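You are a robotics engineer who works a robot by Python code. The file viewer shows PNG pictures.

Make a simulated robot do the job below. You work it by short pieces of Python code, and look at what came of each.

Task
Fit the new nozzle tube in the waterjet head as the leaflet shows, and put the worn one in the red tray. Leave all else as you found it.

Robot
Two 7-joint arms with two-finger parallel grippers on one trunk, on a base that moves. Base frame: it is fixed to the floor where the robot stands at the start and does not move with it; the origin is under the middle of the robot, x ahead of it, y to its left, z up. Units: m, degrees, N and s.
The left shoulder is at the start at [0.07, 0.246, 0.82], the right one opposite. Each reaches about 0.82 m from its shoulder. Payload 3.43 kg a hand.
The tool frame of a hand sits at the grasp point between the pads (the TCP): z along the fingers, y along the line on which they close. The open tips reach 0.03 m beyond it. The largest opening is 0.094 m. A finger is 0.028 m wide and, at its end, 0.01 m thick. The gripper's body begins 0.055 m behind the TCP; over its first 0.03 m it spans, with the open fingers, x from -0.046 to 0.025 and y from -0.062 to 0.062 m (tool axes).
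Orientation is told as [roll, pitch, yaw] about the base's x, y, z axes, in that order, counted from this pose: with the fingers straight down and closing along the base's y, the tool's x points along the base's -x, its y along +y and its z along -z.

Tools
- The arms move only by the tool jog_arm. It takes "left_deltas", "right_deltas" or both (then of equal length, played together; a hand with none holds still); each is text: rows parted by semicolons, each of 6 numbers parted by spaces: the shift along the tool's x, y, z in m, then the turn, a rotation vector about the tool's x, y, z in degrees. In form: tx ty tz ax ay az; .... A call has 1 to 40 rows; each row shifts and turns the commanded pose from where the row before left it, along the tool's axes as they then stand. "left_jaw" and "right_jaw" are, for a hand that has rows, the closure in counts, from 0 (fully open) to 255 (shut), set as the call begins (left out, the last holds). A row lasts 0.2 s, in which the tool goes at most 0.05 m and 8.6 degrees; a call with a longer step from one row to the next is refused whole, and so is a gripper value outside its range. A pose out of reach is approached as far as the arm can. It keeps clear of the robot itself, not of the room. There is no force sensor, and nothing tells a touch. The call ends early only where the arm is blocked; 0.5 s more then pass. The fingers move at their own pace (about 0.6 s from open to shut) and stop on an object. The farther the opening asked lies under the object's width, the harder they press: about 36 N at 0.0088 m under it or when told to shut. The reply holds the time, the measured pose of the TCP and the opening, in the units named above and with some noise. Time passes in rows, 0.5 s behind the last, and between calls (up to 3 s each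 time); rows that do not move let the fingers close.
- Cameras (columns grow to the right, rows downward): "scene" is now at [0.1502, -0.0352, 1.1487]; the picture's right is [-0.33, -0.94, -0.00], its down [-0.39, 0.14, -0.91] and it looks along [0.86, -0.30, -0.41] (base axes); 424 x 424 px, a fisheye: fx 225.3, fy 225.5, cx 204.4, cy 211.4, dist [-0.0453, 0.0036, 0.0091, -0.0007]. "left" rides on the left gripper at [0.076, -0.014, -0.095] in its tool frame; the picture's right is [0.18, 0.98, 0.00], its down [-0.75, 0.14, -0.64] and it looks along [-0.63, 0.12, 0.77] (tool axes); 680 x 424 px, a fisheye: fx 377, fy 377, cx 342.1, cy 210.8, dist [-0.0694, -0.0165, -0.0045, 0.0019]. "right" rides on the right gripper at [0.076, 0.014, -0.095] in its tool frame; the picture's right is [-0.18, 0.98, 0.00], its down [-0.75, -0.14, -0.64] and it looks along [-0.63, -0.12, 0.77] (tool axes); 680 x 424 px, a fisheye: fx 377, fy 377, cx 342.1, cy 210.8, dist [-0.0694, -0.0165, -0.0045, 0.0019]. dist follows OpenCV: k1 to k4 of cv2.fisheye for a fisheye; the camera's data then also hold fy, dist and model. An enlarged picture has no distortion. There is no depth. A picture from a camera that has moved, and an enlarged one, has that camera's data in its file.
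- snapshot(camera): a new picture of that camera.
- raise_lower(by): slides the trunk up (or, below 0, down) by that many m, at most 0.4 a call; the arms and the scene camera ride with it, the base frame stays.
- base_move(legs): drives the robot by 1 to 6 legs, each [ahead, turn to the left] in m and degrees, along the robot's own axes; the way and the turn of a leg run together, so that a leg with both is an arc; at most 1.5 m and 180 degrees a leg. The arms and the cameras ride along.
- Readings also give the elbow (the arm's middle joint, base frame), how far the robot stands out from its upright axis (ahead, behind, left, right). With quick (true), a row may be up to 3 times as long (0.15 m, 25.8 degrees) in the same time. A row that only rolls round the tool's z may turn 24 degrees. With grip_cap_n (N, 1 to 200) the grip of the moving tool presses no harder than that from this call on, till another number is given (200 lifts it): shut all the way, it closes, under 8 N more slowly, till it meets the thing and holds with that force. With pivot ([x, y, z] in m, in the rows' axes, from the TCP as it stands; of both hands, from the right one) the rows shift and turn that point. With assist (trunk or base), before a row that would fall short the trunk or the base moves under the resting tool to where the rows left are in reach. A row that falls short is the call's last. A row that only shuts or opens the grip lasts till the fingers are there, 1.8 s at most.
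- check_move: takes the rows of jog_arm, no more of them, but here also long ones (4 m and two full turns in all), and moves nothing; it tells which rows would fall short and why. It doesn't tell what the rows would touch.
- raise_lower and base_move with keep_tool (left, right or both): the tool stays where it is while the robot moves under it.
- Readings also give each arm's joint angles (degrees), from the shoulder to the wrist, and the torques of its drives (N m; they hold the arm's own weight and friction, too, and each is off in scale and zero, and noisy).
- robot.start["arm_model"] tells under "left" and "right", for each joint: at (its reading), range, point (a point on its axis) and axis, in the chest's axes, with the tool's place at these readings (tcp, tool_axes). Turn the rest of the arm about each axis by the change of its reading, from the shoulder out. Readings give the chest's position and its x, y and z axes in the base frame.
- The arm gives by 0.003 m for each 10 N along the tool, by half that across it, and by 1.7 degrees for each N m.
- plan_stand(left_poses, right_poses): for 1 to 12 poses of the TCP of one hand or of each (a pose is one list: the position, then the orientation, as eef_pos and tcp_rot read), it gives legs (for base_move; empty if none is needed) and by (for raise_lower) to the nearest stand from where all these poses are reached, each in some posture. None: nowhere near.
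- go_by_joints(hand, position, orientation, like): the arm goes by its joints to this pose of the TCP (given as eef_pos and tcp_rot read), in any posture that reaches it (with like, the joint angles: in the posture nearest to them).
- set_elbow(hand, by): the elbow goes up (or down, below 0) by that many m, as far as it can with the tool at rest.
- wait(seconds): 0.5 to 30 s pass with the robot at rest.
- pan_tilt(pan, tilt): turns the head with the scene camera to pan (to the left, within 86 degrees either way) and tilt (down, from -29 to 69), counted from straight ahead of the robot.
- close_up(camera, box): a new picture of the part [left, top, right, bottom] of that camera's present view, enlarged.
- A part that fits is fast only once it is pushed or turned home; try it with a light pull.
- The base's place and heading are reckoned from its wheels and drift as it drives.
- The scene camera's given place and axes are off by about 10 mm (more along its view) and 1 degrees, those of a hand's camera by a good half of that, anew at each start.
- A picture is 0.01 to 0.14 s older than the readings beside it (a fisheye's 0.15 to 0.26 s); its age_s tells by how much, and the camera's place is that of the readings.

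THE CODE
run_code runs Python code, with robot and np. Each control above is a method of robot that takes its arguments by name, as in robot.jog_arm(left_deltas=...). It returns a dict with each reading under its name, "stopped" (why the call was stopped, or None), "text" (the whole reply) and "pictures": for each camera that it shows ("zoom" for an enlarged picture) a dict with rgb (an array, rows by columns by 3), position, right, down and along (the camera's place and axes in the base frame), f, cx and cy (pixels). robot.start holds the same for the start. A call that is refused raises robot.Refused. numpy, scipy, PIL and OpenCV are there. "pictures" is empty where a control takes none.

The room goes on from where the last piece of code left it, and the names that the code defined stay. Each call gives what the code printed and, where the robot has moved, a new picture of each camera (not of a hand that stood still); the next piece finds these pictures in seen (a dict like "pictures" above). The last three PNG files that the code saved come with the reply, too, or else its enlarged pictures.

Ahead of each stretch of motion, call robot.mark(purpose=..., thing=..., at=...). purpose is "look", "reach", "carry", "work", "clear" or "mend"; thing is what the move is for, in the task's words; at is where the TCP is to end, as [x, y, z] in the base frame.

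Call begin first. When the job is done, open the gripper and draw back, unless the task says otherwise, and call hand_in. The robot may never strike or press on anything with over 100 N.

Request:
begin()

```text
The code runs in /workdir/runs/start0.
time: 0.0
left_eef_pos: [0.4479, 0.0475, 1.0306]
left_tcp_rot: [0.1, 0.0, -0.1]
left_opening: 0.0939
left_joint angles: [162.5, -7.0, 29.8, 52.8, 50.6, -139.4, 83.0]
left_joint torques: [10.94, 5.42, -0.25, -7.23, 0.17, 0.02, 0.08]
left_elbow: [0.1801, 0.1977, 1.0826]
right_eef_pos: [0.4223, -0.4092, 1.0251]
right_tcp_rot: [0.0, 0.1, 0.1]
right_opening: 0.0939
right_joint angles: [169.6, -1.9, -32.6, 67.3, 55.9, -132.3, 18.5]
right_joint torques: [6.46, -4.19, -0.55, -5.14, 0.04, -0.03, -0.01]
right_elbow: [0.1516, -0.2547, 1.1044]
trunk travel left (down, up): [-0.4, 0.44]
robot x, y, heading: [-0.0023, 0.0029, 0.0]
stands out: [0.499, 0.272, 0.309, 0.469]
chest position: [-0.0004, -0.0009, 0.8197]
chest axes: [[1.0, 0.0, -0.0001], [0.0, 1.0, 0.0001], [0.0001, -0.0001, 1.0]]
head pan, tilt: [-19.3, 24.5]
at 0 s; pictures: scene, right, left
```

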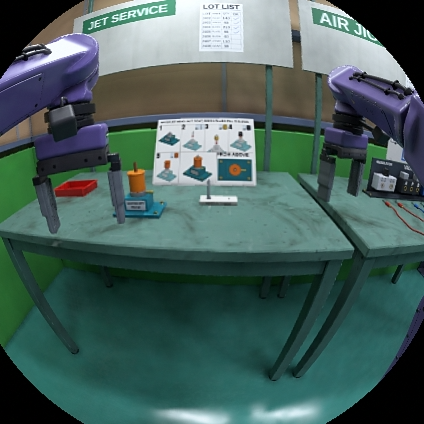

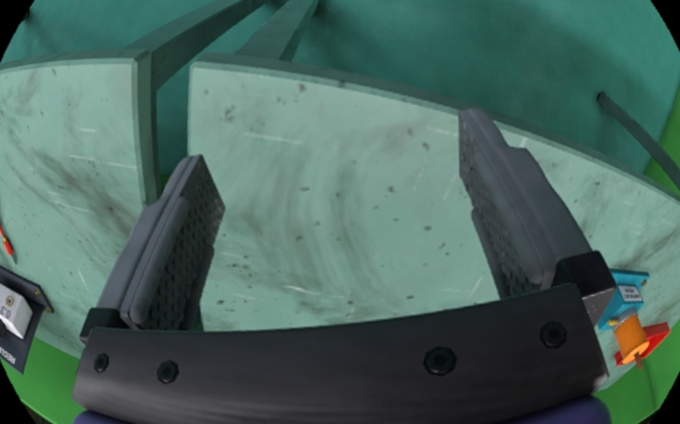

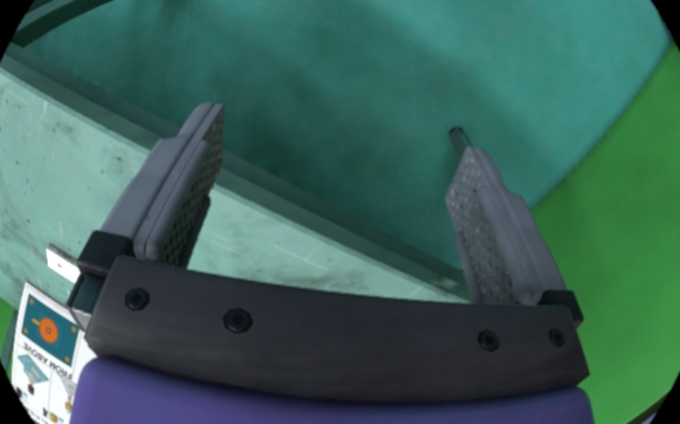

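```python
import numpy as np
from PIL import Image
print(robot.start.keys())
print(robot.start['arm_model'])
def zoom(cam, box, name):
    r = robot.close_up(camera=cam, box=box)
    p = r['pictures']['zoom']
    Image.fromarray(np.asarray(p['rgb']).astype(np.uint8)).save(name)
    return p
z1=zoom('scene',[150,112,262,192],'z1.png')
z2=zoom('scene',[105,155,175,225],'z2.png')
z3=zoom('scene',[185,165,245,215],'z3.png')
print({k:(v if k!='rgb' else v.shape) for k,v in z1.items()})
print({k:(v if k!='rgb' else v.shape) for k,v in robot.start['pictures']['scene'].items()})
```

```text
dict_keys(['stopped', 'text', 'time', 'left_eef_pos', 'left_tcp_rot', 'left_opening', 'left_joint angles', 'left_joint torques', 'left_elbow', 'right_eef_pos', 'right_tcp_rot', 'right_opening', 'right_joint angles', 'right_joint torques', 'right_elbow', 'trunk travel left (down, up)', 'robot x, y, heading', 'stands out', 'chest position', 'chest axes', 'head pan, tilt', 'pictures', 'arm_model'])
{'left': {'at': [162.52, -6.97, 29.77, 52.76, 50.58, -139.42, 82.98], 'range': [[-66.0, 170.0], [-23.0, 147.0], [-147.0, 147.0], [2.0, 144.0], [-164.0, 164.0], [-164.0, 164.0], [-172.0, 172.0]], 'point': [[0.0699, 0.1772, 0.0001], [0.0699, 0.2464, 0.0], [0.0958, 0.2358, 0.0823], [0.1802, 0.1967, 0.2648], [0.2611, 0.1528, 0.327], [0.4487, 0.0469, 0.3998], [0.4488, 0.0469, 0.3448]], 'axis': [[0.0, -1.0, 0.0001], [-0.9538, 0.0, 0.3003], [-0.2981, 0.1212, -0.9468], [0.5051, 0.8617, -0.0488], [-0.8252, 0.4657, -0.3198], [-0.8596, -0.1059, 0.4999], [-0.0004, 0.0003, 1.0]], 'slides': [False, False, False, False, False, False, False], 'tcp': [0.4488, 0.0468, 0.2098], 'tool_axes': [[-1.0, -0.0001, -0.0004], [-0.0001, 1.0, -0.0003], [0.0004, -0.0003, -1.0]]}, 'right': {'at': [169.6, -1.91, -32.56, 67.33, 55.95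, -132.31, 18.54], 'range': [[-66.0, 170.0], [-23.0, 147.0], [-147.0, 147.0], [2.0, 144.0], [-164.0, 164.0], [-164.0, 164.0], [-172.0, 172.0]], 'point': [[0.0699, -0.177, 0.0001], [0.0699, -0.2462, 0.0001], [0.0856, -0.2433, 0.0855], [0.1468, -0.2525, 0.2807], [0.2319, -0.2972, 0.3365], [0.4223, -0.4071, 0.3944], [0.4223, -0.4071, 0.3394]], 'axis': [[0.0, -1.0, 0.0001], [0.9836, 0.0, -0.1804], [0.1803, 0.0334, 0.983], [0.5242, 0.8424, -0.1248], [0.8375, -0.4834, 0.2549], [0.2755, -0.8211, -0.5], [0.0003, -0.0001, -1.0]], 'slides': [False, False, False, False, False, False, False], 'tcp': [0.4224, -0.4071, 0.2044], 'tool_axes': [[-1.0, 0.0001, -0.0003], [0.0001, 1.0, -0.0001], [0.0003, -0.0001, -1.0]]}}
{'position': array([ 0.1502, -0.0352,  1.1487]), 'right': array([-3.301e-01, -9.440e-01, -1.000e-04]), 'down': array([-0.3909,  0.1367, -0.9102]), 'along': array([ 0.8592, -0.3004, -0.4141]), 'f': 768.7, 'cx': 205.4, 'cy': 433.4, 'age_s': 0.232, 'rgb': (424, 424, 3)}
{'position': array([ 0.1502, -0.0352,  1.1487]), 'right': array([-3.301e-01, -9.440e-01, -1.000e-04]), 'down': array([-0.3909,  0.1367, -0.9102]), 'along': array([ 0.8592, -0.3004, -0.4141]), 'f': 225.3, 'cx': 204.4, 'cy': 211.4, 'fy': 225.5, 'dist': array([-0.0453,  0.0036,  0.0091, -0.0007]), 'model': 'fisheye', 'age_s': 0.232, 'rgb': (424, 424, 3)}
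at 0 s; pictures: z1.png, z2.png, z3.png
```

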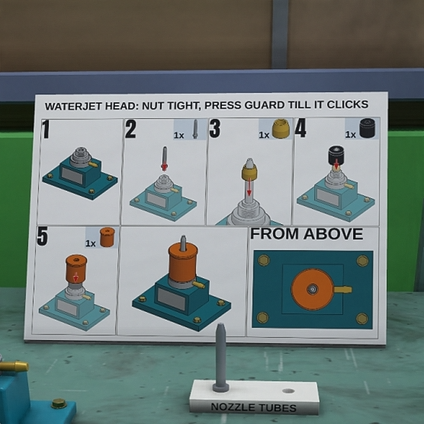

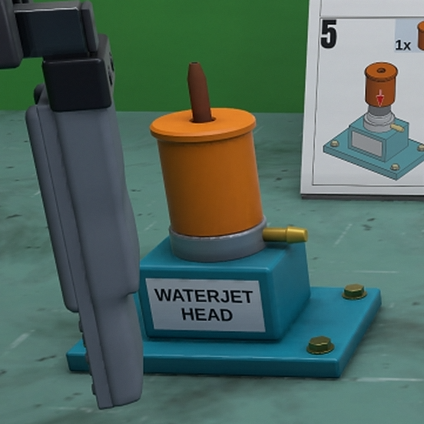

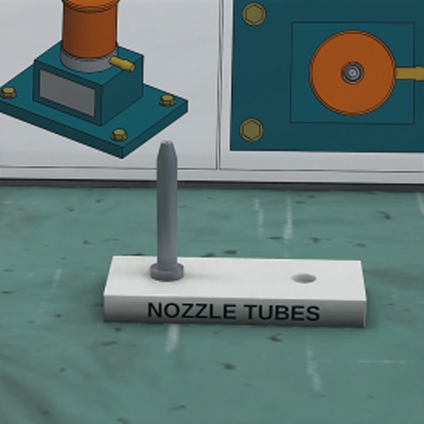

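```python
def zoomup(cam, box, name, s=2):
    r = robot.close_up(camera=cam, box=box)
    p = r['pictures']['zoom']
    im=Image.fromarray(np.asarray(p['rgb']).astype(np.uint8))
    im=im.resize((im.width*s,im.height*s),Image.LANCZOS); im.save(name)
    return p
zoomup('scene',[155,118,210,157],'z1.png')
zoomup('scene',[202,118,257,157],'z2.png')
zoomup('scene',[152,145,214,190],'z3.png')
```

```text
at 0 s; pictures: z1.png, z2.png, z3.png
```

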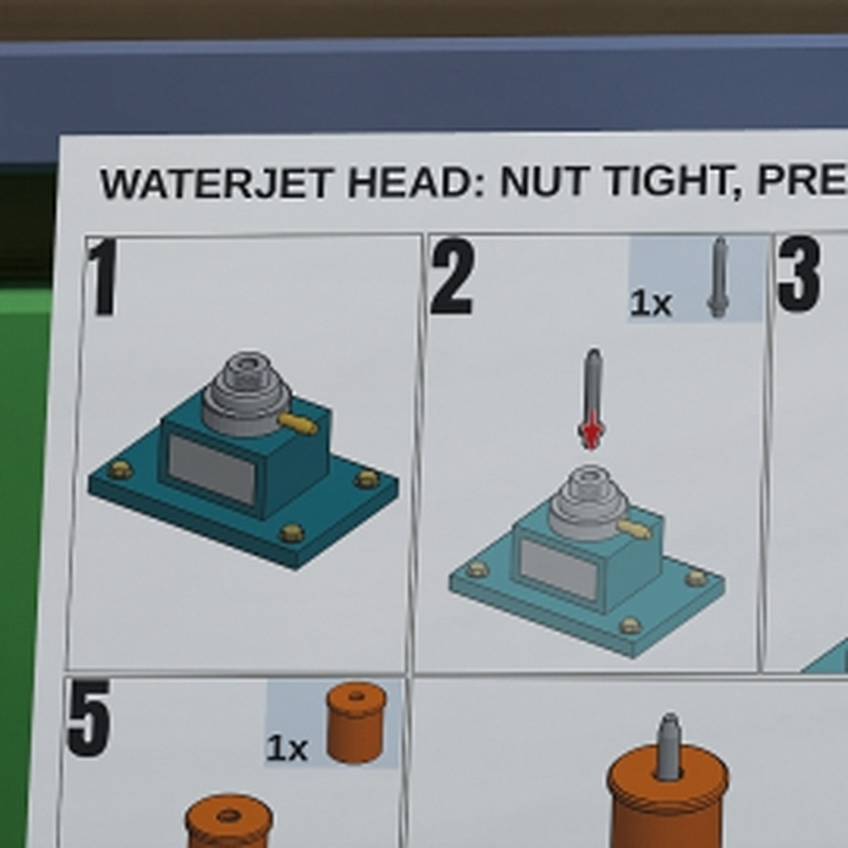

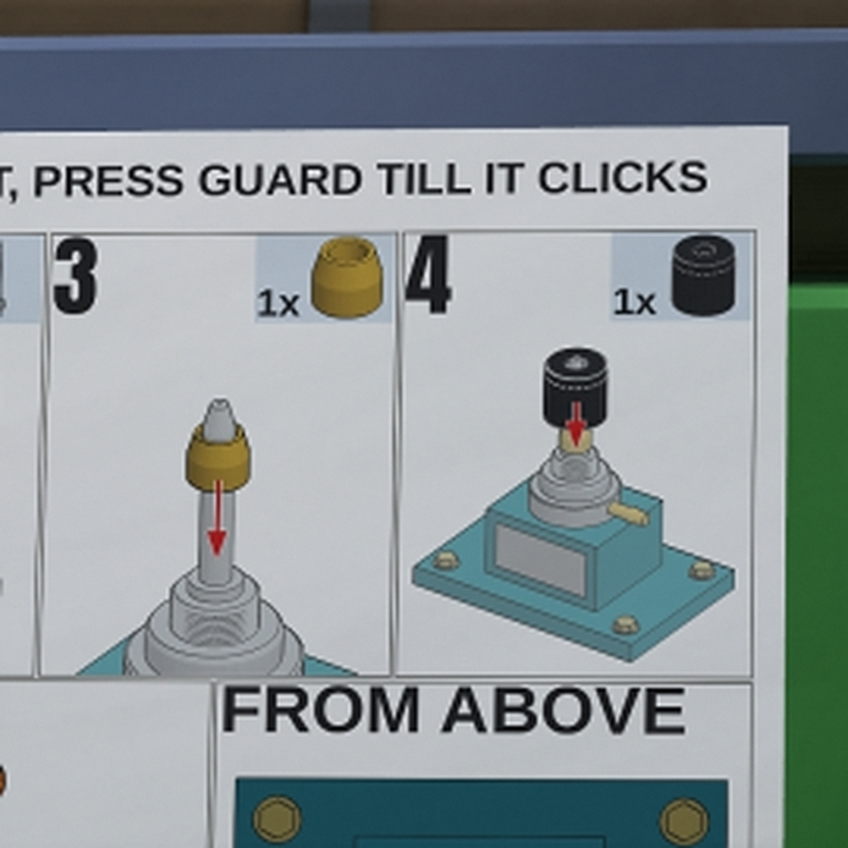

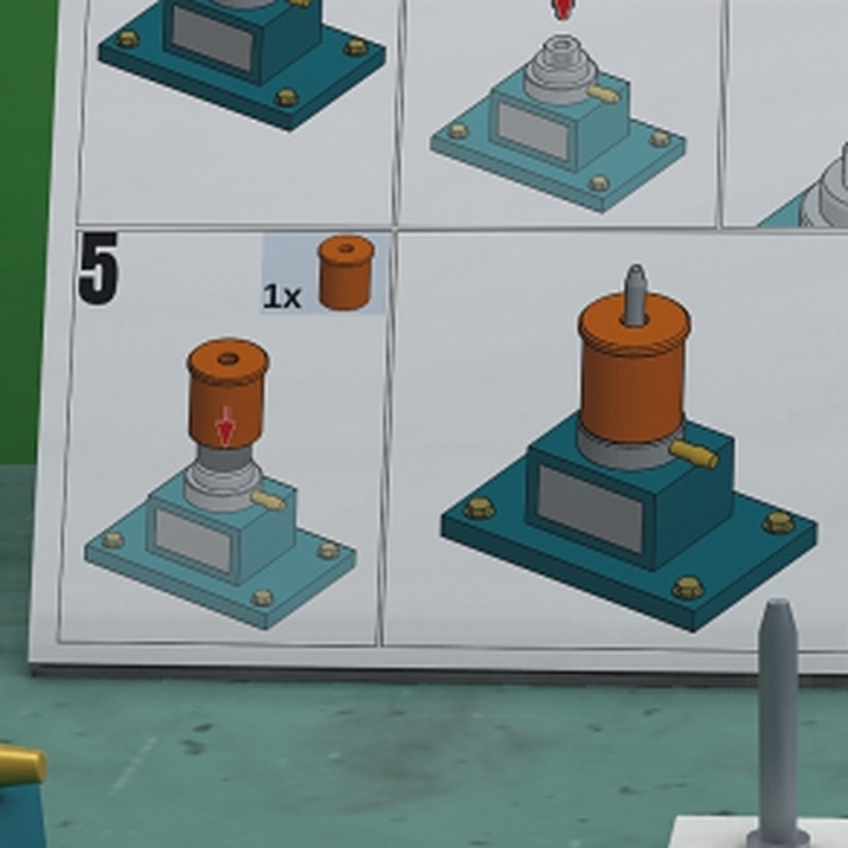

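```python
import cv2
from scipy.spatial.transform import Rotation as Rot
def ray(p,u,v):
    if p.get('model')=='fisheye':
        K=np.array([[p['f'],0,p['cx']],[0,p.get('fy',p['f']),p['cy']],[0,0,1.]])
        xd=(u-p['cx'])/p['f']; yd=(v-p['cy'])/p.get('fy',p['f'])
        rd=np.hypot(xd,yd); k=p['dist']; th=rd
        for _ in range(30):
            f=th*(1+k[0]*th**2+k[1]*th**4+k[2]*th**6+k[3]*th**8)-rd
            df=1+3*k[0]*th**2+5*k[1]*th**4+7*k[2]*th**6+9*k[3]*th**8
            th-=f/df
        s=np.sin(th)/max(rd,1e-9)
        d=np.array([xd*s,yd*s,np.cos(th)])
    else:
        d=np.array([(u-p['cx'])/p['f'],(v-p['cy'])/p['f'],1.])
    w=d[0]*np.array(p['right'])+d[1]*np.array(p['down'])+d[2]*np.array(p['along'])
    return np.array(p['position'],float), w/np.linalg.norm(w)
def proj(p,X):
    d=np.asarray(X,float)-np.array(p['position'])
    x,y,z=d@np.array(p['right']),d@np.array(p['down']),d@np.array(p['along'])
    if p.get('model')=='fisheye':
        r=np.hypot(x,y); th=np.arctan2(r,z); k=p['dist']
        td=th*(1+k[0]*th**2+k[1]*th**4+k[2]*th**6+k[3]*th**8)
        return np.array([p['cx']+p['f']*td*x/r, p['cy']+p.get('fy',p['f'])*td*y/r])
    return np.array([p['cx']+p['f']*x/z,p['cy']+p['f']*y/z])
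def tri(*rays):
    A=np.zeros((3,3));b=np.zeros(3)
    for o,d in rays:
        M=np.eye(3)-np.outer(d,d);A+=M;b+=M@o
    X=np.linalg.solve(A,b)
    return X,[round(float(np.linalg.norm((np.eye(3)-np.outer(d,d))@(X-o))),4) for o,d in rays]
def onz(r,z):
    o,d=r; return o+d*(z-o[2])/d[2]
np.set_printoptions(precision=4,suppress=True)
zr=zoomup('right',[585,255,680,385],'z1.png')
zl=zoomup('left',[10,220,130,420],'z2.png')
zs=zoomup('scene',[40,150,175,240],'z3.png')
print(zr['rgb'].shape,zl['rgb'].shape,zs['rgb'].shape)
```

```text
(680, 680, 3) (680, 680, 3) (424, 424, 3)
at 0 s; pictures: z1.png, z2.png, z3.png
```

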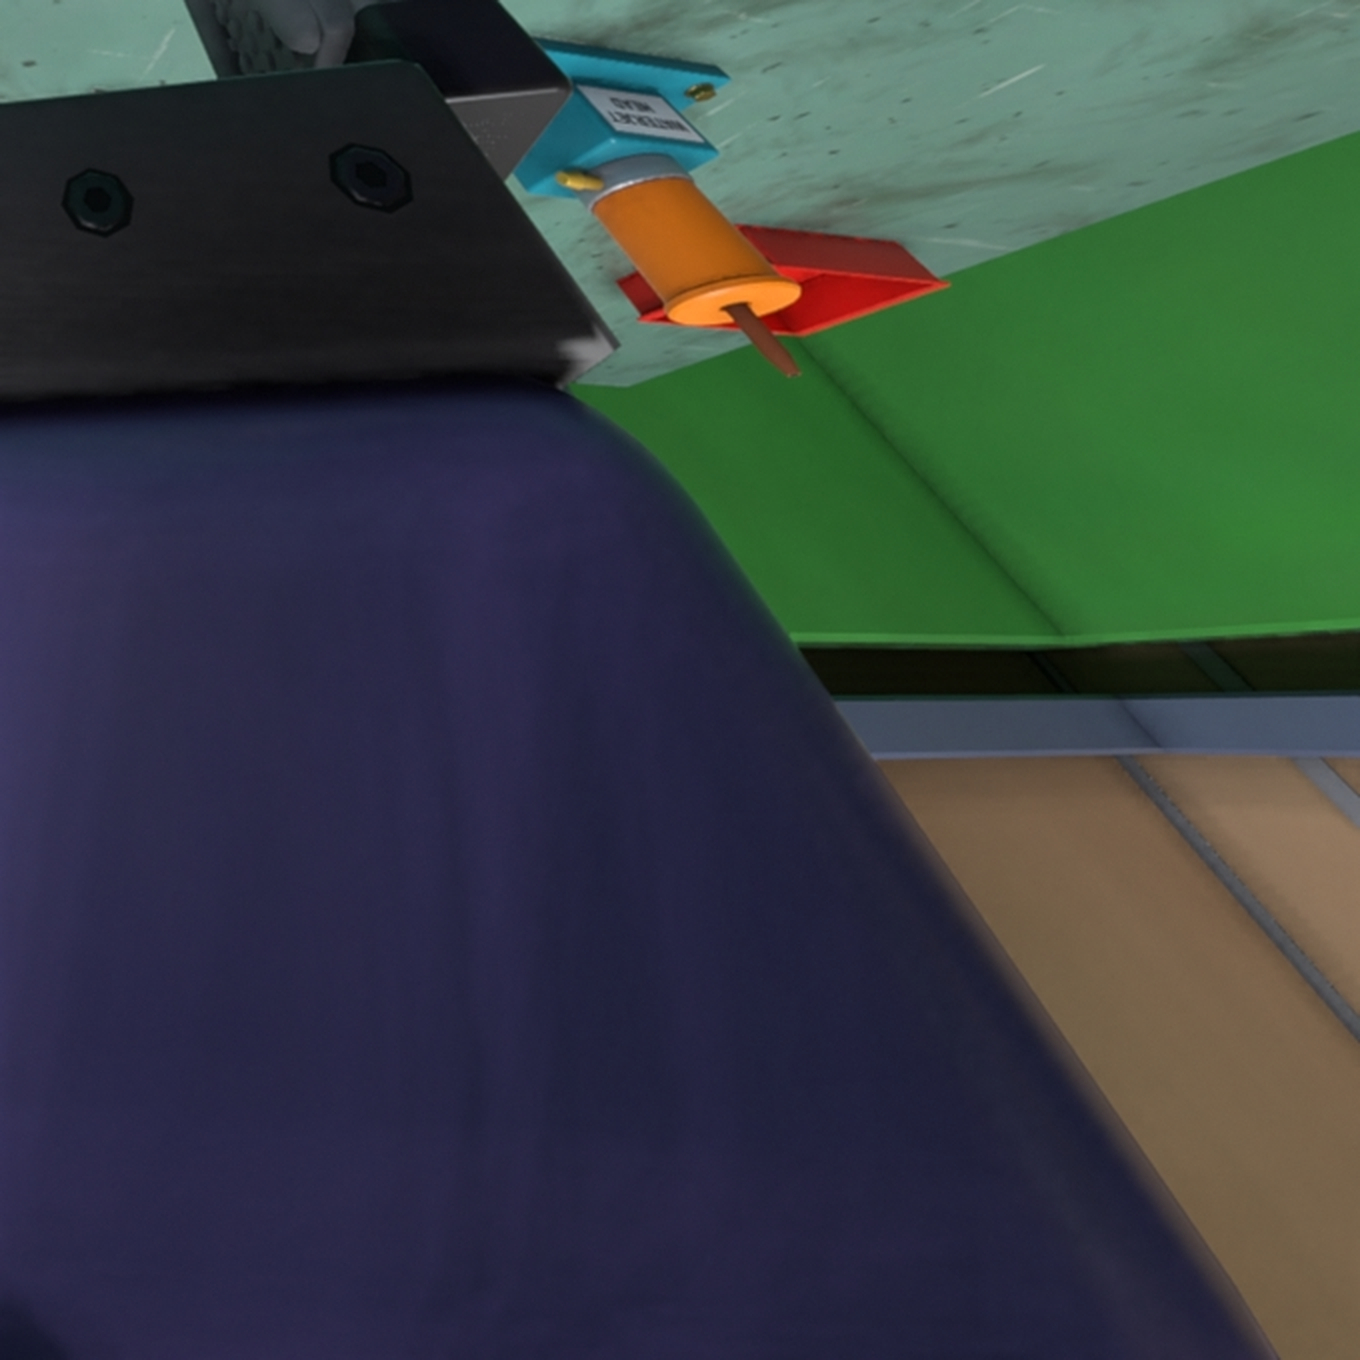

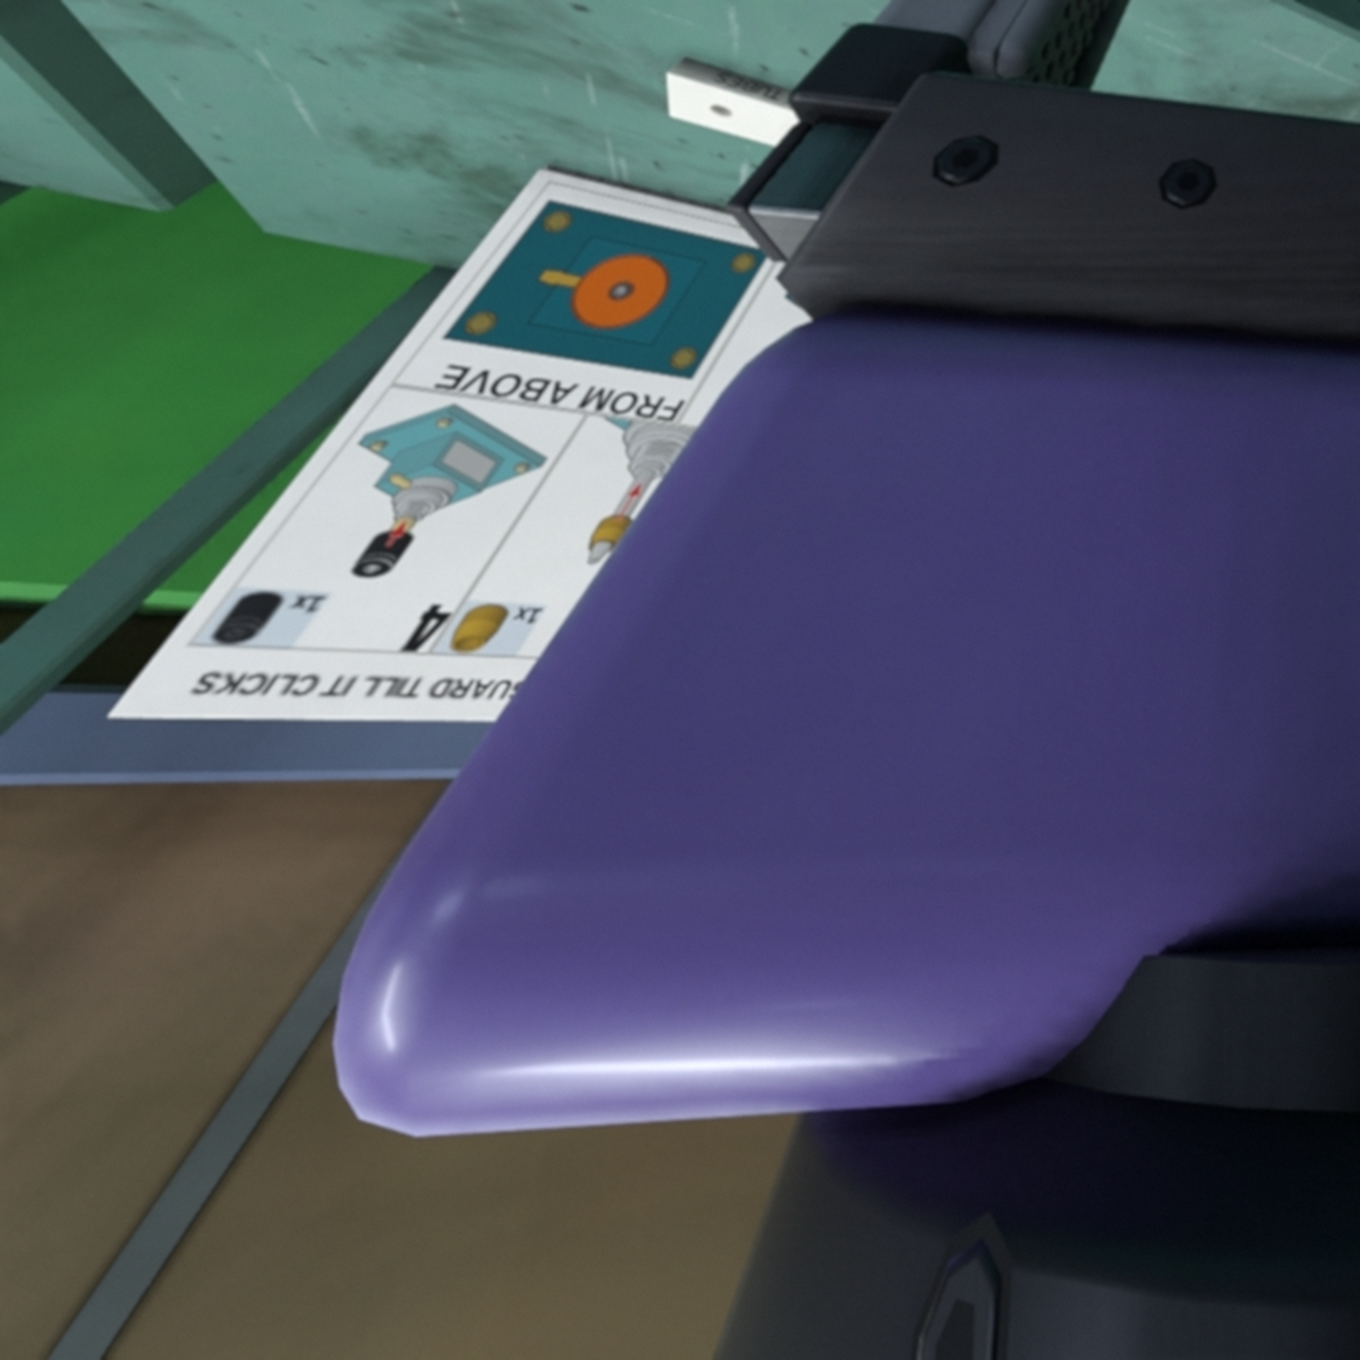

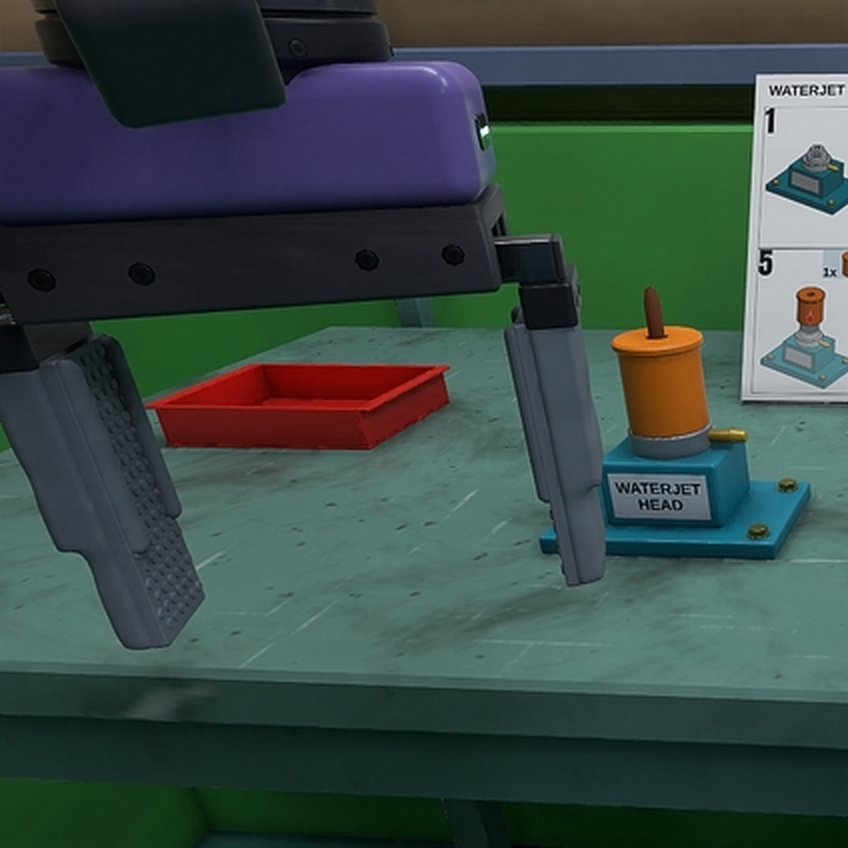

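```python
def R2(p,u,v,s=2): return ray(p,(u+0.5)/s-0.5,(v+0.5)/s-0.5)
print('tip',tri(R2(zr,796,374),R2(zs,650,287)))
print('guard top',tri(R2(zr,735,304),R2(zs,657,337)))
print('bolt?',tri(R2(zr,578,180),R2(zs,735,436)))
print('tray FL',tri(R2(zr,949,285),R2(zs,147,406)))
print('tray BR',tri(R2(zr,638,321),R2(zs,450,367)))
print('tray BL',tri(R2(zr,803,335),R2(zs,262,364)))
print('plate FL',tri(R2(zr,731,78),R2(zs,541,537)))
print('hole',tri(R2(zl,721,110),ray(z3,304,278)))
print('holder FR top',tri(R2(zl,667,72),ray(z3,367,301)))
print('holder BR top',tri(R2(zl,669,116),ray(z3,361,261)))
print('leaflet BR',tri(R2(zl,543,169),ray(z1,386,345)))
print('leaflet TR',tri(R2(zl,108,716),ray(z1,387,92)))
S0=robot.start['pictures']
print('table FR corner',tri(ray(S0['right'],191,63),ray(S0['scene'],353,251)))
```

```text
tip (array([ 0.7919, -0.0504,  1.0221]), [0.004, 0.004])
guard top (array([ 0.7921, -0.0506,  0.992 ]), [0.0038, 0.0038])
bolt? (array([ 0.7731, -0.0889,  0.9316]), [0.0025, 0.0025])
tray FL (array([1.0782, 0.3255, 0.9022]), [0.003, 0.003])
tray BR (array([1.1138, 0.1157, 0.904 ]), [0.0033, 0.0033])
tray BL (array([1.1652, 0.268 , 0.9074]), [0.0031, 0.0031])
plate FL (array([0.7767, 0.0334, 0.8783]), [0.0032, 0.0032])
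hole (array([ 0.7885, -0.3401,  0.8636]), [0.0113, 0.0113])
holder FR top (array([ 0.7551, -0.3576,  0.8623]), [0.011, 0.011])
holder BR top (array([ 0.8051, -0.3799,  0.8616]), [0.0111, 0.0111])
leaflet BR (array([ 0.9202, -0.5323,  0.8484]), [0.0126, 0.0126])
leaflet TR (array([ 1.0921, -0.6112,  1.1267]), [0.0123, 0.0123])
table FR corner (array([ 0.3934, -0.5202,  0.8611]), [0.0043, 0.0043])
at 0 s; pictures: none, as the robot has not moved
```

```python
for uv in [(353,251),(300,252),(200,251),(100,244),(20,235),(0,231),(289,172)]:
    print(uv,onz(ray(S0['scene'],*uv),0.86))
for uv in [(191,63),(300,76),(450,111),(600,167),(680,205),(187,150)]:
    print('r',uv,onz(ray(S0['right'],*uv),0.86))
for uv in [(0,68),(100,122),(300,222),(440,283)]:
    print('l',uv,onz(ray(S0['left'],*uv),0.86))
print('new tube base',onz(ray(z3,167,272),0.875))
print('holder', [onz(ray(z3,*uv),0.86) for uv in [(104,322),(365,327)]])
print('plate', [onz(R2(zs,*uv),0.86) for uv in [(541,553),(775,558),(810,497)]])
print('tray', [onz(R2(zs,*uv),0.86) for uv in [(167,446),(370,449),(448,401)]])
print('leaflet', [onz(ray(z1,*uv),0.86) for uv in [(23,343),(386,346)]])
AM=robot.start['arm_model']
def fk(hand,q):
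    m=AM[hand]; R=np.eye(3); t=np.zeros(3); pts=[]
    for i in range(7):
        p=np.array(m['point'][i]); a=np.array(m['axis'][i]); a=a/np.linalg.norm(a)
        pts.append(R@p+t)
        Ri=Rot.from_rotvec(a*np.radians(q[i]-m['at'][i])).as_matrix()
        t=t+R@(p-Ri@p); R=R@Ri
    return R@np.array(m['tcp'])+t, R@np.array(m['tool_axes']).T, pts
print(fk('left',AM['left']['at'])[:2])
im=Image.fromarray(S0['scene']['rgb'].astype(np.uint8)).resize((1272,1272),Image.LANCZOS); im.save('z1.png')
```

```text
(353, 251) [ 0.3907 -0.5245  0.86  ]
(300, 252) [ 0.457 -0.381  0.86 ]
(200, 251) [ 0.5494 -0.1643  0.86  ]
(100, 244) [0.6489 0.0695 0.86  ]
(20, 235) [0.7724 0.379  0.86  ]
(0, 231) [0.832 0.51  0.86 ]
(289, 172) [ 1.0968 -0.8704  0.86  ]
r (191, 63) [ 0.3973 -0.5187  0.86  ]
r (300, 76) [ 0.4302 -0.4399  0.86  ]
r (450, 111) [ 0.4771 -0.3323  0.86  ]
r (600, 167) [ 0.5522 -0.1638  0.86  ]
r (680, 205) [0.641  0.0544 0.86  ]
r (187, 150) [ 0.4702 -0.5512  0.86  ]
l (0, 68) [ 0.4548 -0.3519  0.86  ]
l (100, 122) [ 0.5273 -0.1686  0.86  ]
l (300, 222) [0.612 0.036 0.86 ]
l (440, 283) [0.6764 0.2036 0.86  ]
new tube base [ 0.8157 -0.284   0.875 ]
holder [array([ 0.8   , -0.2463,  0.86  ]), array([ 0.7534, -0.361 ,  0.86  ])]
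plate [array([0.8016, 0.0383, 0.86  ]), array([ 0.7445, -0.1028,  0.86  ]), array([ 0.8365, -0.1424,  0.86  ])]
tray [array([1.1185, 0.3372, 0.86  ]), array([1.0553, 0.1782, 0.86  ]), array([1.1764, 0.1335, 0.86  ])]
leaflet [array([ 1.075 , -0.1222,  0.86  ]), array([ 0.918, -0.535,  0.86 ])]
(array([0.4488, 0.0468, 0.2098]), array([[-1.    , -0.0001,  0.0004],
       [-0.0001,  1.    , -0.0003],
       [-0.0004, -0.0003, -1.    ]]))
at 0 s; pictures: z1.png
```

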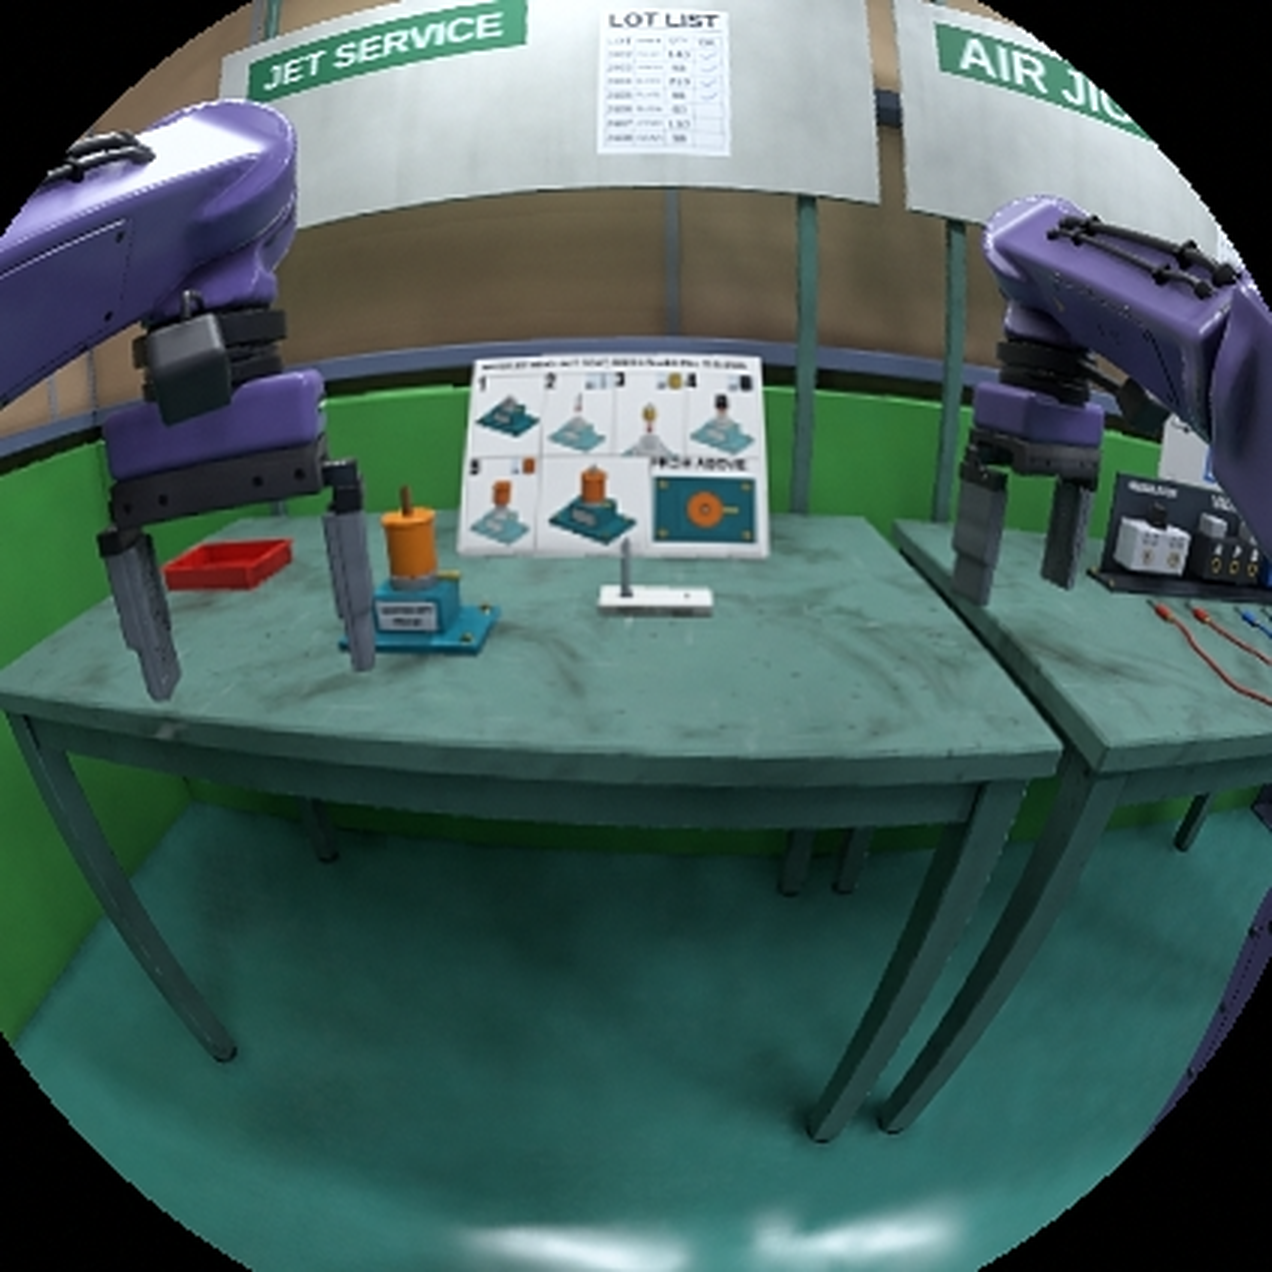

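```python
from scipy.optimize import least_squares
R0=np.diag([-1.,1.,-1.])
def Rtool(roll,pitch,yaw): return Rot.from_euler('xyz',[roll,pitch,yaw],degrees=True).as_matrix()@R0
def ik(hand,p,R,q0,w=0.002):
    rg=np.array(AM[hand]['range'])
    def res(q):
        P,RR,_=fk(hand,q)
        return np.r_[(P-p)*100,Rot.from_matrix(RR@R.T).as_rotvec()*20,w*(q-q0)]
    s=least_squares(res,np.clip(q0,rg[:,0]+1,rg[:,1]-1),bounds=(rg[:,0],rg[:,1]))
    return s.x,np.linalg.norm(res(s.x)[:6])
ur,vr=0.295,0.10
q0=np.array(AM['left']['at'])
for dz in [0.1,0.18,0.25]:
    print('dz',dz)
    for name,(u,v,z),rpy in [('head',(0.7485,0.263,0.99),(0,0,0)),('head hi',(0.7485,0.263,1.10),(0,0,0)),('holder',(0.862,0.057,0.94),(0,0,0)),('holder hi',(0.862,0.057,1.06),(0,0,0)),('tray',(0.93,0.63,0.91),(0,-45,20)),('park',(0.68,0.42,0.9),(0,0,0))]:
        q,e=ik('left',np.array([u-ur,v-vr,z-0.82-dz]),Rtool(*rpy),q0)
        print(name,np.round(q),round(e,3),fk('left',q)[2][3]+[0,0,0.82+dz])
print([onz(ray(S0['scene'],*uv),0) for uv in [(0,350),(63,267),(74,353),(274,379)]])
```

```text
dz 0.1
head [170.  12.  24.  94.  15. -99.  55.] 0.002 [0.146  0.2969 1.1964]
head hi [ 169.    8.   25.   72.   32. -126.   66.] 0.001 [0.1502 0.2742 1.1985]
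holder [ 133.  -23.   21.   36.   37. -115.   68.] 0.001 [0.2807 0.1253 1.0801]
holder hi [ 130.  -23.   31.   11.   44. -143.   88.] 2.771 [0.2865 0.1203 1.068 ]
tray [155.  27. -12.  81. -20. -28.  16.] 0.004 [0.2024 0.3847 1.1392]
park [ 170.   69.   33.  120.  -20. -120.   81.] 0.003 [0.115  0.5111 1.0324]
dz 0.18
head [168.  11.  21. 104.   8. -82.  48.] 0.002 [0.1577 0.291  1.274 ]
head hi [ 170.   13.   26.   89.   18. -106.   58.] 0.002 [0.1457 0.2966 1.2766]
holder [134. -23.  20.  51.  29. -95.  59.] 0.001 [0.2776 0.124  1.1632]
holder hi [ 124.  -23.   37.   14.   31. -137.   84.] 0.041 [0.2992 0.1168 1.1241]
tray [148.  27. -14.  85. -21. -15.  13.] 0.004 [0.2284 0.3855 1.2007]
park [ 170.   72.   21.  127.  -36. -106.   75.] 0.003 [0.1143 0.5187 1.093 ]
dz 0.25
head [163.   9.  19. 110.   3. -67.  43.] 0.003 [0.1807 0.2799 1.3371]
head hi [169.  11.  22.  99.  12. -90.  51.] 0.002 [0.1491 0.293  1.3463]
holder [130. -23.  21.  56.  22. -83.  55.] 0.002 [0.2889 0.1237 1.2174]
holder hi [ 135.  -23.   20.   43.   34. -106.   64.] 0.001 [0.2769 0.1255 1.2351]
tray [139.  28. -14.  85. -22.  -4.  10.] 0.004 [0.2559 0.3882 1.2434]
park [170.  31.  -5. 129. -29. -53.  37.] 0.004 [0.1417 0.3983 1.3077]
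[array([0.8915, 1.1387, 0.    ]), array([1.8113, 0.7378, 0.    ]), array([0.8851, 0.5229, 0.    ]), array([ 0.4353, -0.5172,  0.    ])]
at 0 s; pictures: none, as the robot has not moved
```

```python
nU=np.array([np.cos(np.radians(-23)),np.sin(np.radians(-23)),0]); nV=np.array([-nU[1],nU[0],0])
def T(u,v,z): return u*nU+v*nV+np.array([0,0,z])
hd=-30; c=0.303*np.array([np.cos(np.radians(hd/2)),np.sin(np.radians(hd/2)),0])
Rb=Rot.from_euler('z',hd,degrees=True).as_matrix()
for dz in [0.2,0.26]:
    print('dz',dz)
    for name,(u,v,z),rpy in [('head',(0.7485,0.263,0.99),(0,0,-23)),('head hi',(0.7485,0.263,1.12),(0,0,-23)),('holder',(0.862,0.057,0.94),(0,0,-23)),('holder hi',(0.862,0.057,1.08),(0,0,-23)),('tray',(0.93,0.63,0.91),(0,-45,0)),('trayv',(0.93,0.62,0.95),(0,-15,0)),('park',(0.72,0.42,0.9),(0,0,-23)),('park2',(0.72,0.13,0.9),(0,0,-23))]:
        p=Rb.T@(T(u,v,z)-c)-[0,0,0.82+dz]
        q,e=ik('left',p,Rb.T@Rtool(*rpy),np.array([140,15,30,80,20,-100,60.]))
        print(name,np.round(q),round(e,3),fk('left',q)[2][3]+[0,0,0.82+dz])
zoomup('left',[130,80,250,270],'z1.png',1)
zoomup('left',[420,120,560,310],'z2.png',1)
```

```text
dz 0.2
head [170.  46.  24. 116. -18. -95.  70.] 0.002 [0.1331 0.4461 1.2222]
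head hi [ 170.   43.   37.   98.    2. -123.   82.] 0.001 [0.1319 0.4326 1.235 ]
holder [141.   0.  28.  78.   4. -81.  60.] 0.001 [0.2726 0.234  1.2286]
holder hi [ 146.   -1.   31.   60.   18. -109.   69.] 0.001 [0.2539 0.2279 1.2448]
tray [156.  41. -25.  84. -31. -15.  13.] 0.003 [0.1805 0.4449 1.202 ]
trayv [139.  47.   3.  48. -14. -80.  26.] 0.001 [0.2231 0.456  1.1517]
park [ 141.   99.   55.  122.  -37. -136.   84.] 0.002 [0.0691 0.5361 0.9915]
park2 [163.  12.  25. 121.  -8. -58.  60.] 0.002 [0.1811 0.2938 1.2848]
dz 0.26
head [170.  35.  12. 120. -21. -74.  57.] 0.002 [0.1401 0.4084 1.3115]
head hi [ 170.   47.   32.  108.   -8. -111.   77.] 0.002 [0.1312 0.446  1.2829]
holder [136.  -1.  26.  81.  -0. -71.  57.] 0.001 [0.2884 0.2285 1.2716]
holder hi [145.   1.  30.  70.  11. -95.  64.] 0.0 [0.2577 0.2342 1.3021]
tray [147.  42. -23.  83. -31.  -6.  11.] 0.003 [0.2036 0.4505 1.2388]
trayv [136.  48.   1.  53. -16. -70.  23.] 0.001 [0.2262 0.462  1.1976]
park [170.  24. -25. 123. -15. -46.  10.] 0.003 [0.1411 0.3775 1.33  ]
park2 [156.   6.  22. 123. -11. -45.  55.] 0.002 [0.2127 0.2661 1.3329]
at 0 s; pictures: z1.png, z2.png
```

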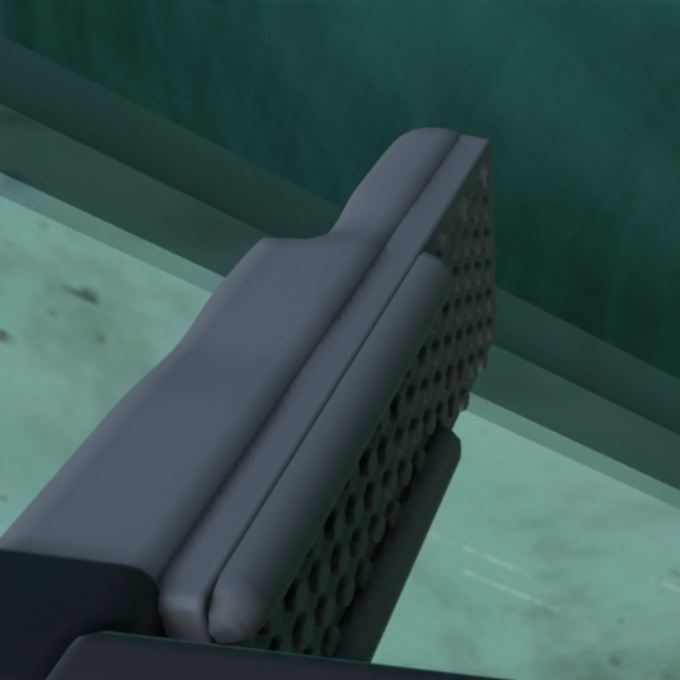

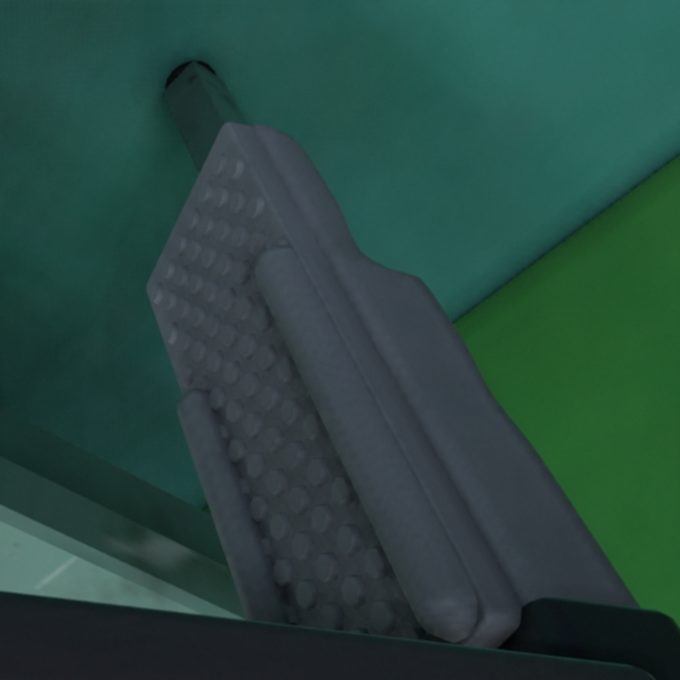

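```python
robot.mark(purpose="reach",thing="waterjet head's guard",at=[0.68,-0.255,1.23])
r=robot.raise_lower(by=0.2); print(r['stopped'])
r=robot.base_move(legs=[[0.28,-30]]); print(r['text'])
robot.mark(purpose="look",thing="waterjet head",at=list(r['left_eef_pos']))
r=robot.pan_tilt(pan=28,tilt=40); print(r['text'])
```

```text
None
time: 5.1
left_eef_pos: [0.6719, -0.2551, 1.232]
left_tcp_rot: [-0.1, -0.1, -29.9]
left_opening: 0.0939
left_joint angles: [162.6, -7.0, 29.7, 52.7, 50.7, -139.6, 83.1]
left_joint torques: [11.03, 5.99, -0.35, -6.71, 0.07, 0.17, 0.01]
left_elbow: [0.5163, 0.0102, 1.2838]
right_eef_pos: [0.4233, -0.6329, 1.2251]
right_tcp_rot: [0.1, 0.0, -30.1]
right_opening: 0.0939
right_joint angles: [169.5, -1.9, -32.6, 67.1, 56.2, -132.6, 18.7]
right_joint torques: [6.4, -4.08, -0.63, -4.76, 0.0, 0.09, -0.02]
right_elbow: [0.2642, -0.3606, 1.3003]
trunk travel left (down, up): [-0.599, 0.241]
robot x, y, heading: [0.2612, -0.0735, -30.1]
stands out: [0.496, 0.272, 0.309, 0.468]
chest position: [0.2611, -0.0716, 1.0194]
chest axes: [[0.8661, -0.4999, 0.0015], [0.4999, 0.8661, -0.0009], [-0.0008, 0.0015, 1.0]]
head pan, tilt: [-19.3, 24.5]
time: 6.7
left_eef_pos: [0.6738, -0.2558, 1.2295]
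left_tcp_rot: [0.0, 0.0, -29.9]
left_opening: 0.0939
left_joint angles: [162.6, -7.0, 29.7, 52.7, 50.8, -139.6, 83.1]
left_joint torques: [10.98, 5.74, -0.23, -7.27, 0.13, 0.05, 0.07]
left_elbow: [0.515, 0.0083, 1.2838]
right_eef_pos: [0.4248, -0.6356, 1.2251]
right_tcp_rot: [0.1, 0.1, -30.1]
right_opening: 0.0939
right_joint angles: [169.5, -1.9, -32.6, 67.1, 56.2, -132.6, 18.7]
right_joint torques: [6.51, -4.01, -0.36, -5.11, 0.02, -0.01, -0.01]
right_elbow: [0.2642, -0.3606, 1.3003]
trunk travel left (down, up): [-0.599, 0.241]
robot x, y, heading: [0.2612, -0.0735, -30.1]
stands out: [0.498, 0.272, 0.309, 0.469]
chest position: [0.2619, -0.0713, 1.0195]
chest axes: [[0.866, -0.5, -0.0001], [0.5, 0.866, 0.0], [0.0, -0.0001, 1.0]]
head pan, tilt: [27.9, 40.0]
at 7 s; pictures: scene, right, left
```

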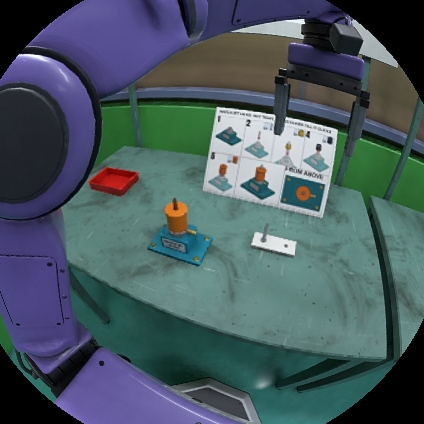

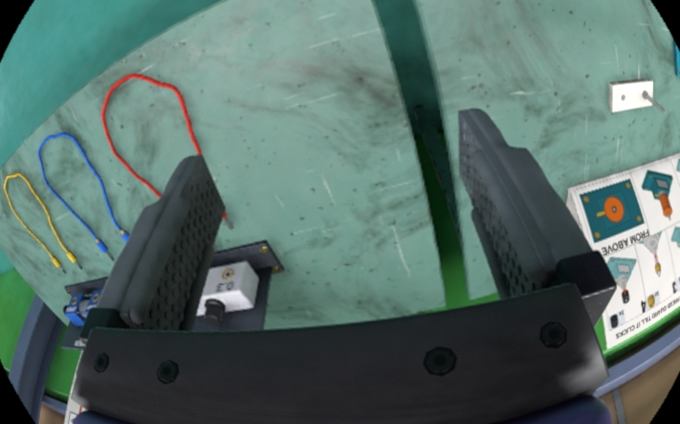

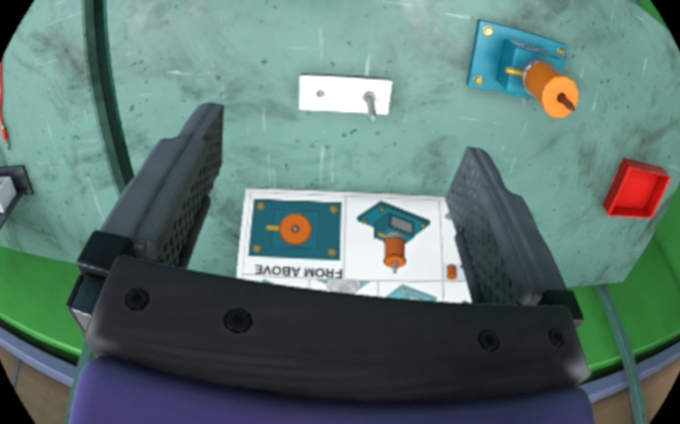

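```python
def Z(cam,c,half,name=None,s=1):
    box=[float(c[0]-half),float(c[1]-half),float(c[0]+half),float(c[1]+half)]
    W,H=(424,424) if cam=='scene' else (680,424)
    box=[int(max(0,box[0])),int(max(0,box[1])),int(min(W,box[2])),int(min(H,box[3]))]
    r=robot.close_up(camera=cam,box=box); p=r['pictures']['zoom']
    if name:
        im=Image.fromarray(np.asarray(p['rgb']).astype(np.uint8))
        if s!=1: im=im.resize((im.width*s,im.height*s),Image.LANCZOS)
        im.save(name)
    return p
A_lh=Z('left',(525,68),58,'z1.png',2)
A_sh=Z('scene',(180,232),37,'z2.png',2)
A_lt=Z('left',(348,95),57,'z3.png',2)
rA=r
for p in (A_lh,A_sh,A_lt): print({k:v for k,v in p.items() if k!='rgb'})
print({k:v for k,v in seen['left'].items() if k!='rgb'})
```

```text
{'position': array([ 0.6005, -0.2293,  1.3238]), 'right': array([ 0.3311,  0.9435, -0.0006]), 'down': array([ 0.7237, -0.2536,  0.6419]), 'along': array([ 0.6055, -0.213 , -0.7668]), 'f': 1139.2, 'cx': -404.2, 'cy': 928.8, 'age_s': 0.189}
{'position': array([ 0.402 , -0.1003,  1.3205]), 'right': array([-0.0364, -0.9993, -0.0001]), 'down': array([-0.6428,  0.0234, -0.7657]), 'along': array([ 0.7652, -0.0278, -0.6432]), 'f': 1229.3, 'cx': 353.5, 'cy': 92.1, 'age_s': 0.247}
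{'position': array([ 0.6005, -0.2293,  1.3238]), 'right': array([ 0.3311,  0.9435, -0.0006]), 'down': array([ 0.7237, -0.2536,  0.6419]), 'along': array([ 0.6055, -0.213 , -0.7668]), 'f': 1934.0, 'cx': 305.7, 'cy': 984.9, 'age_s': 0.189}
{'position': array([ 0.6005, -0.2293,  1.3238]), 'right': array([ 0.3311,  0.9435, -0.0006]), 'down': array([ 0.7237, -0.2536,  0.6419]), 'along': array([ 0.6055, -0.213 , -0.7668]), 'f': 377.0, 'cx': 342.1, 'cy': 210.8, 'fy': 377.0, 'dist': array([-0.0694, -0.0165, -0.0045,  0.0019]), 'model': 'fisheye', 'age_s': 0.189}
at 7 s; pictures: z1.png, z2.png, z3.png
```

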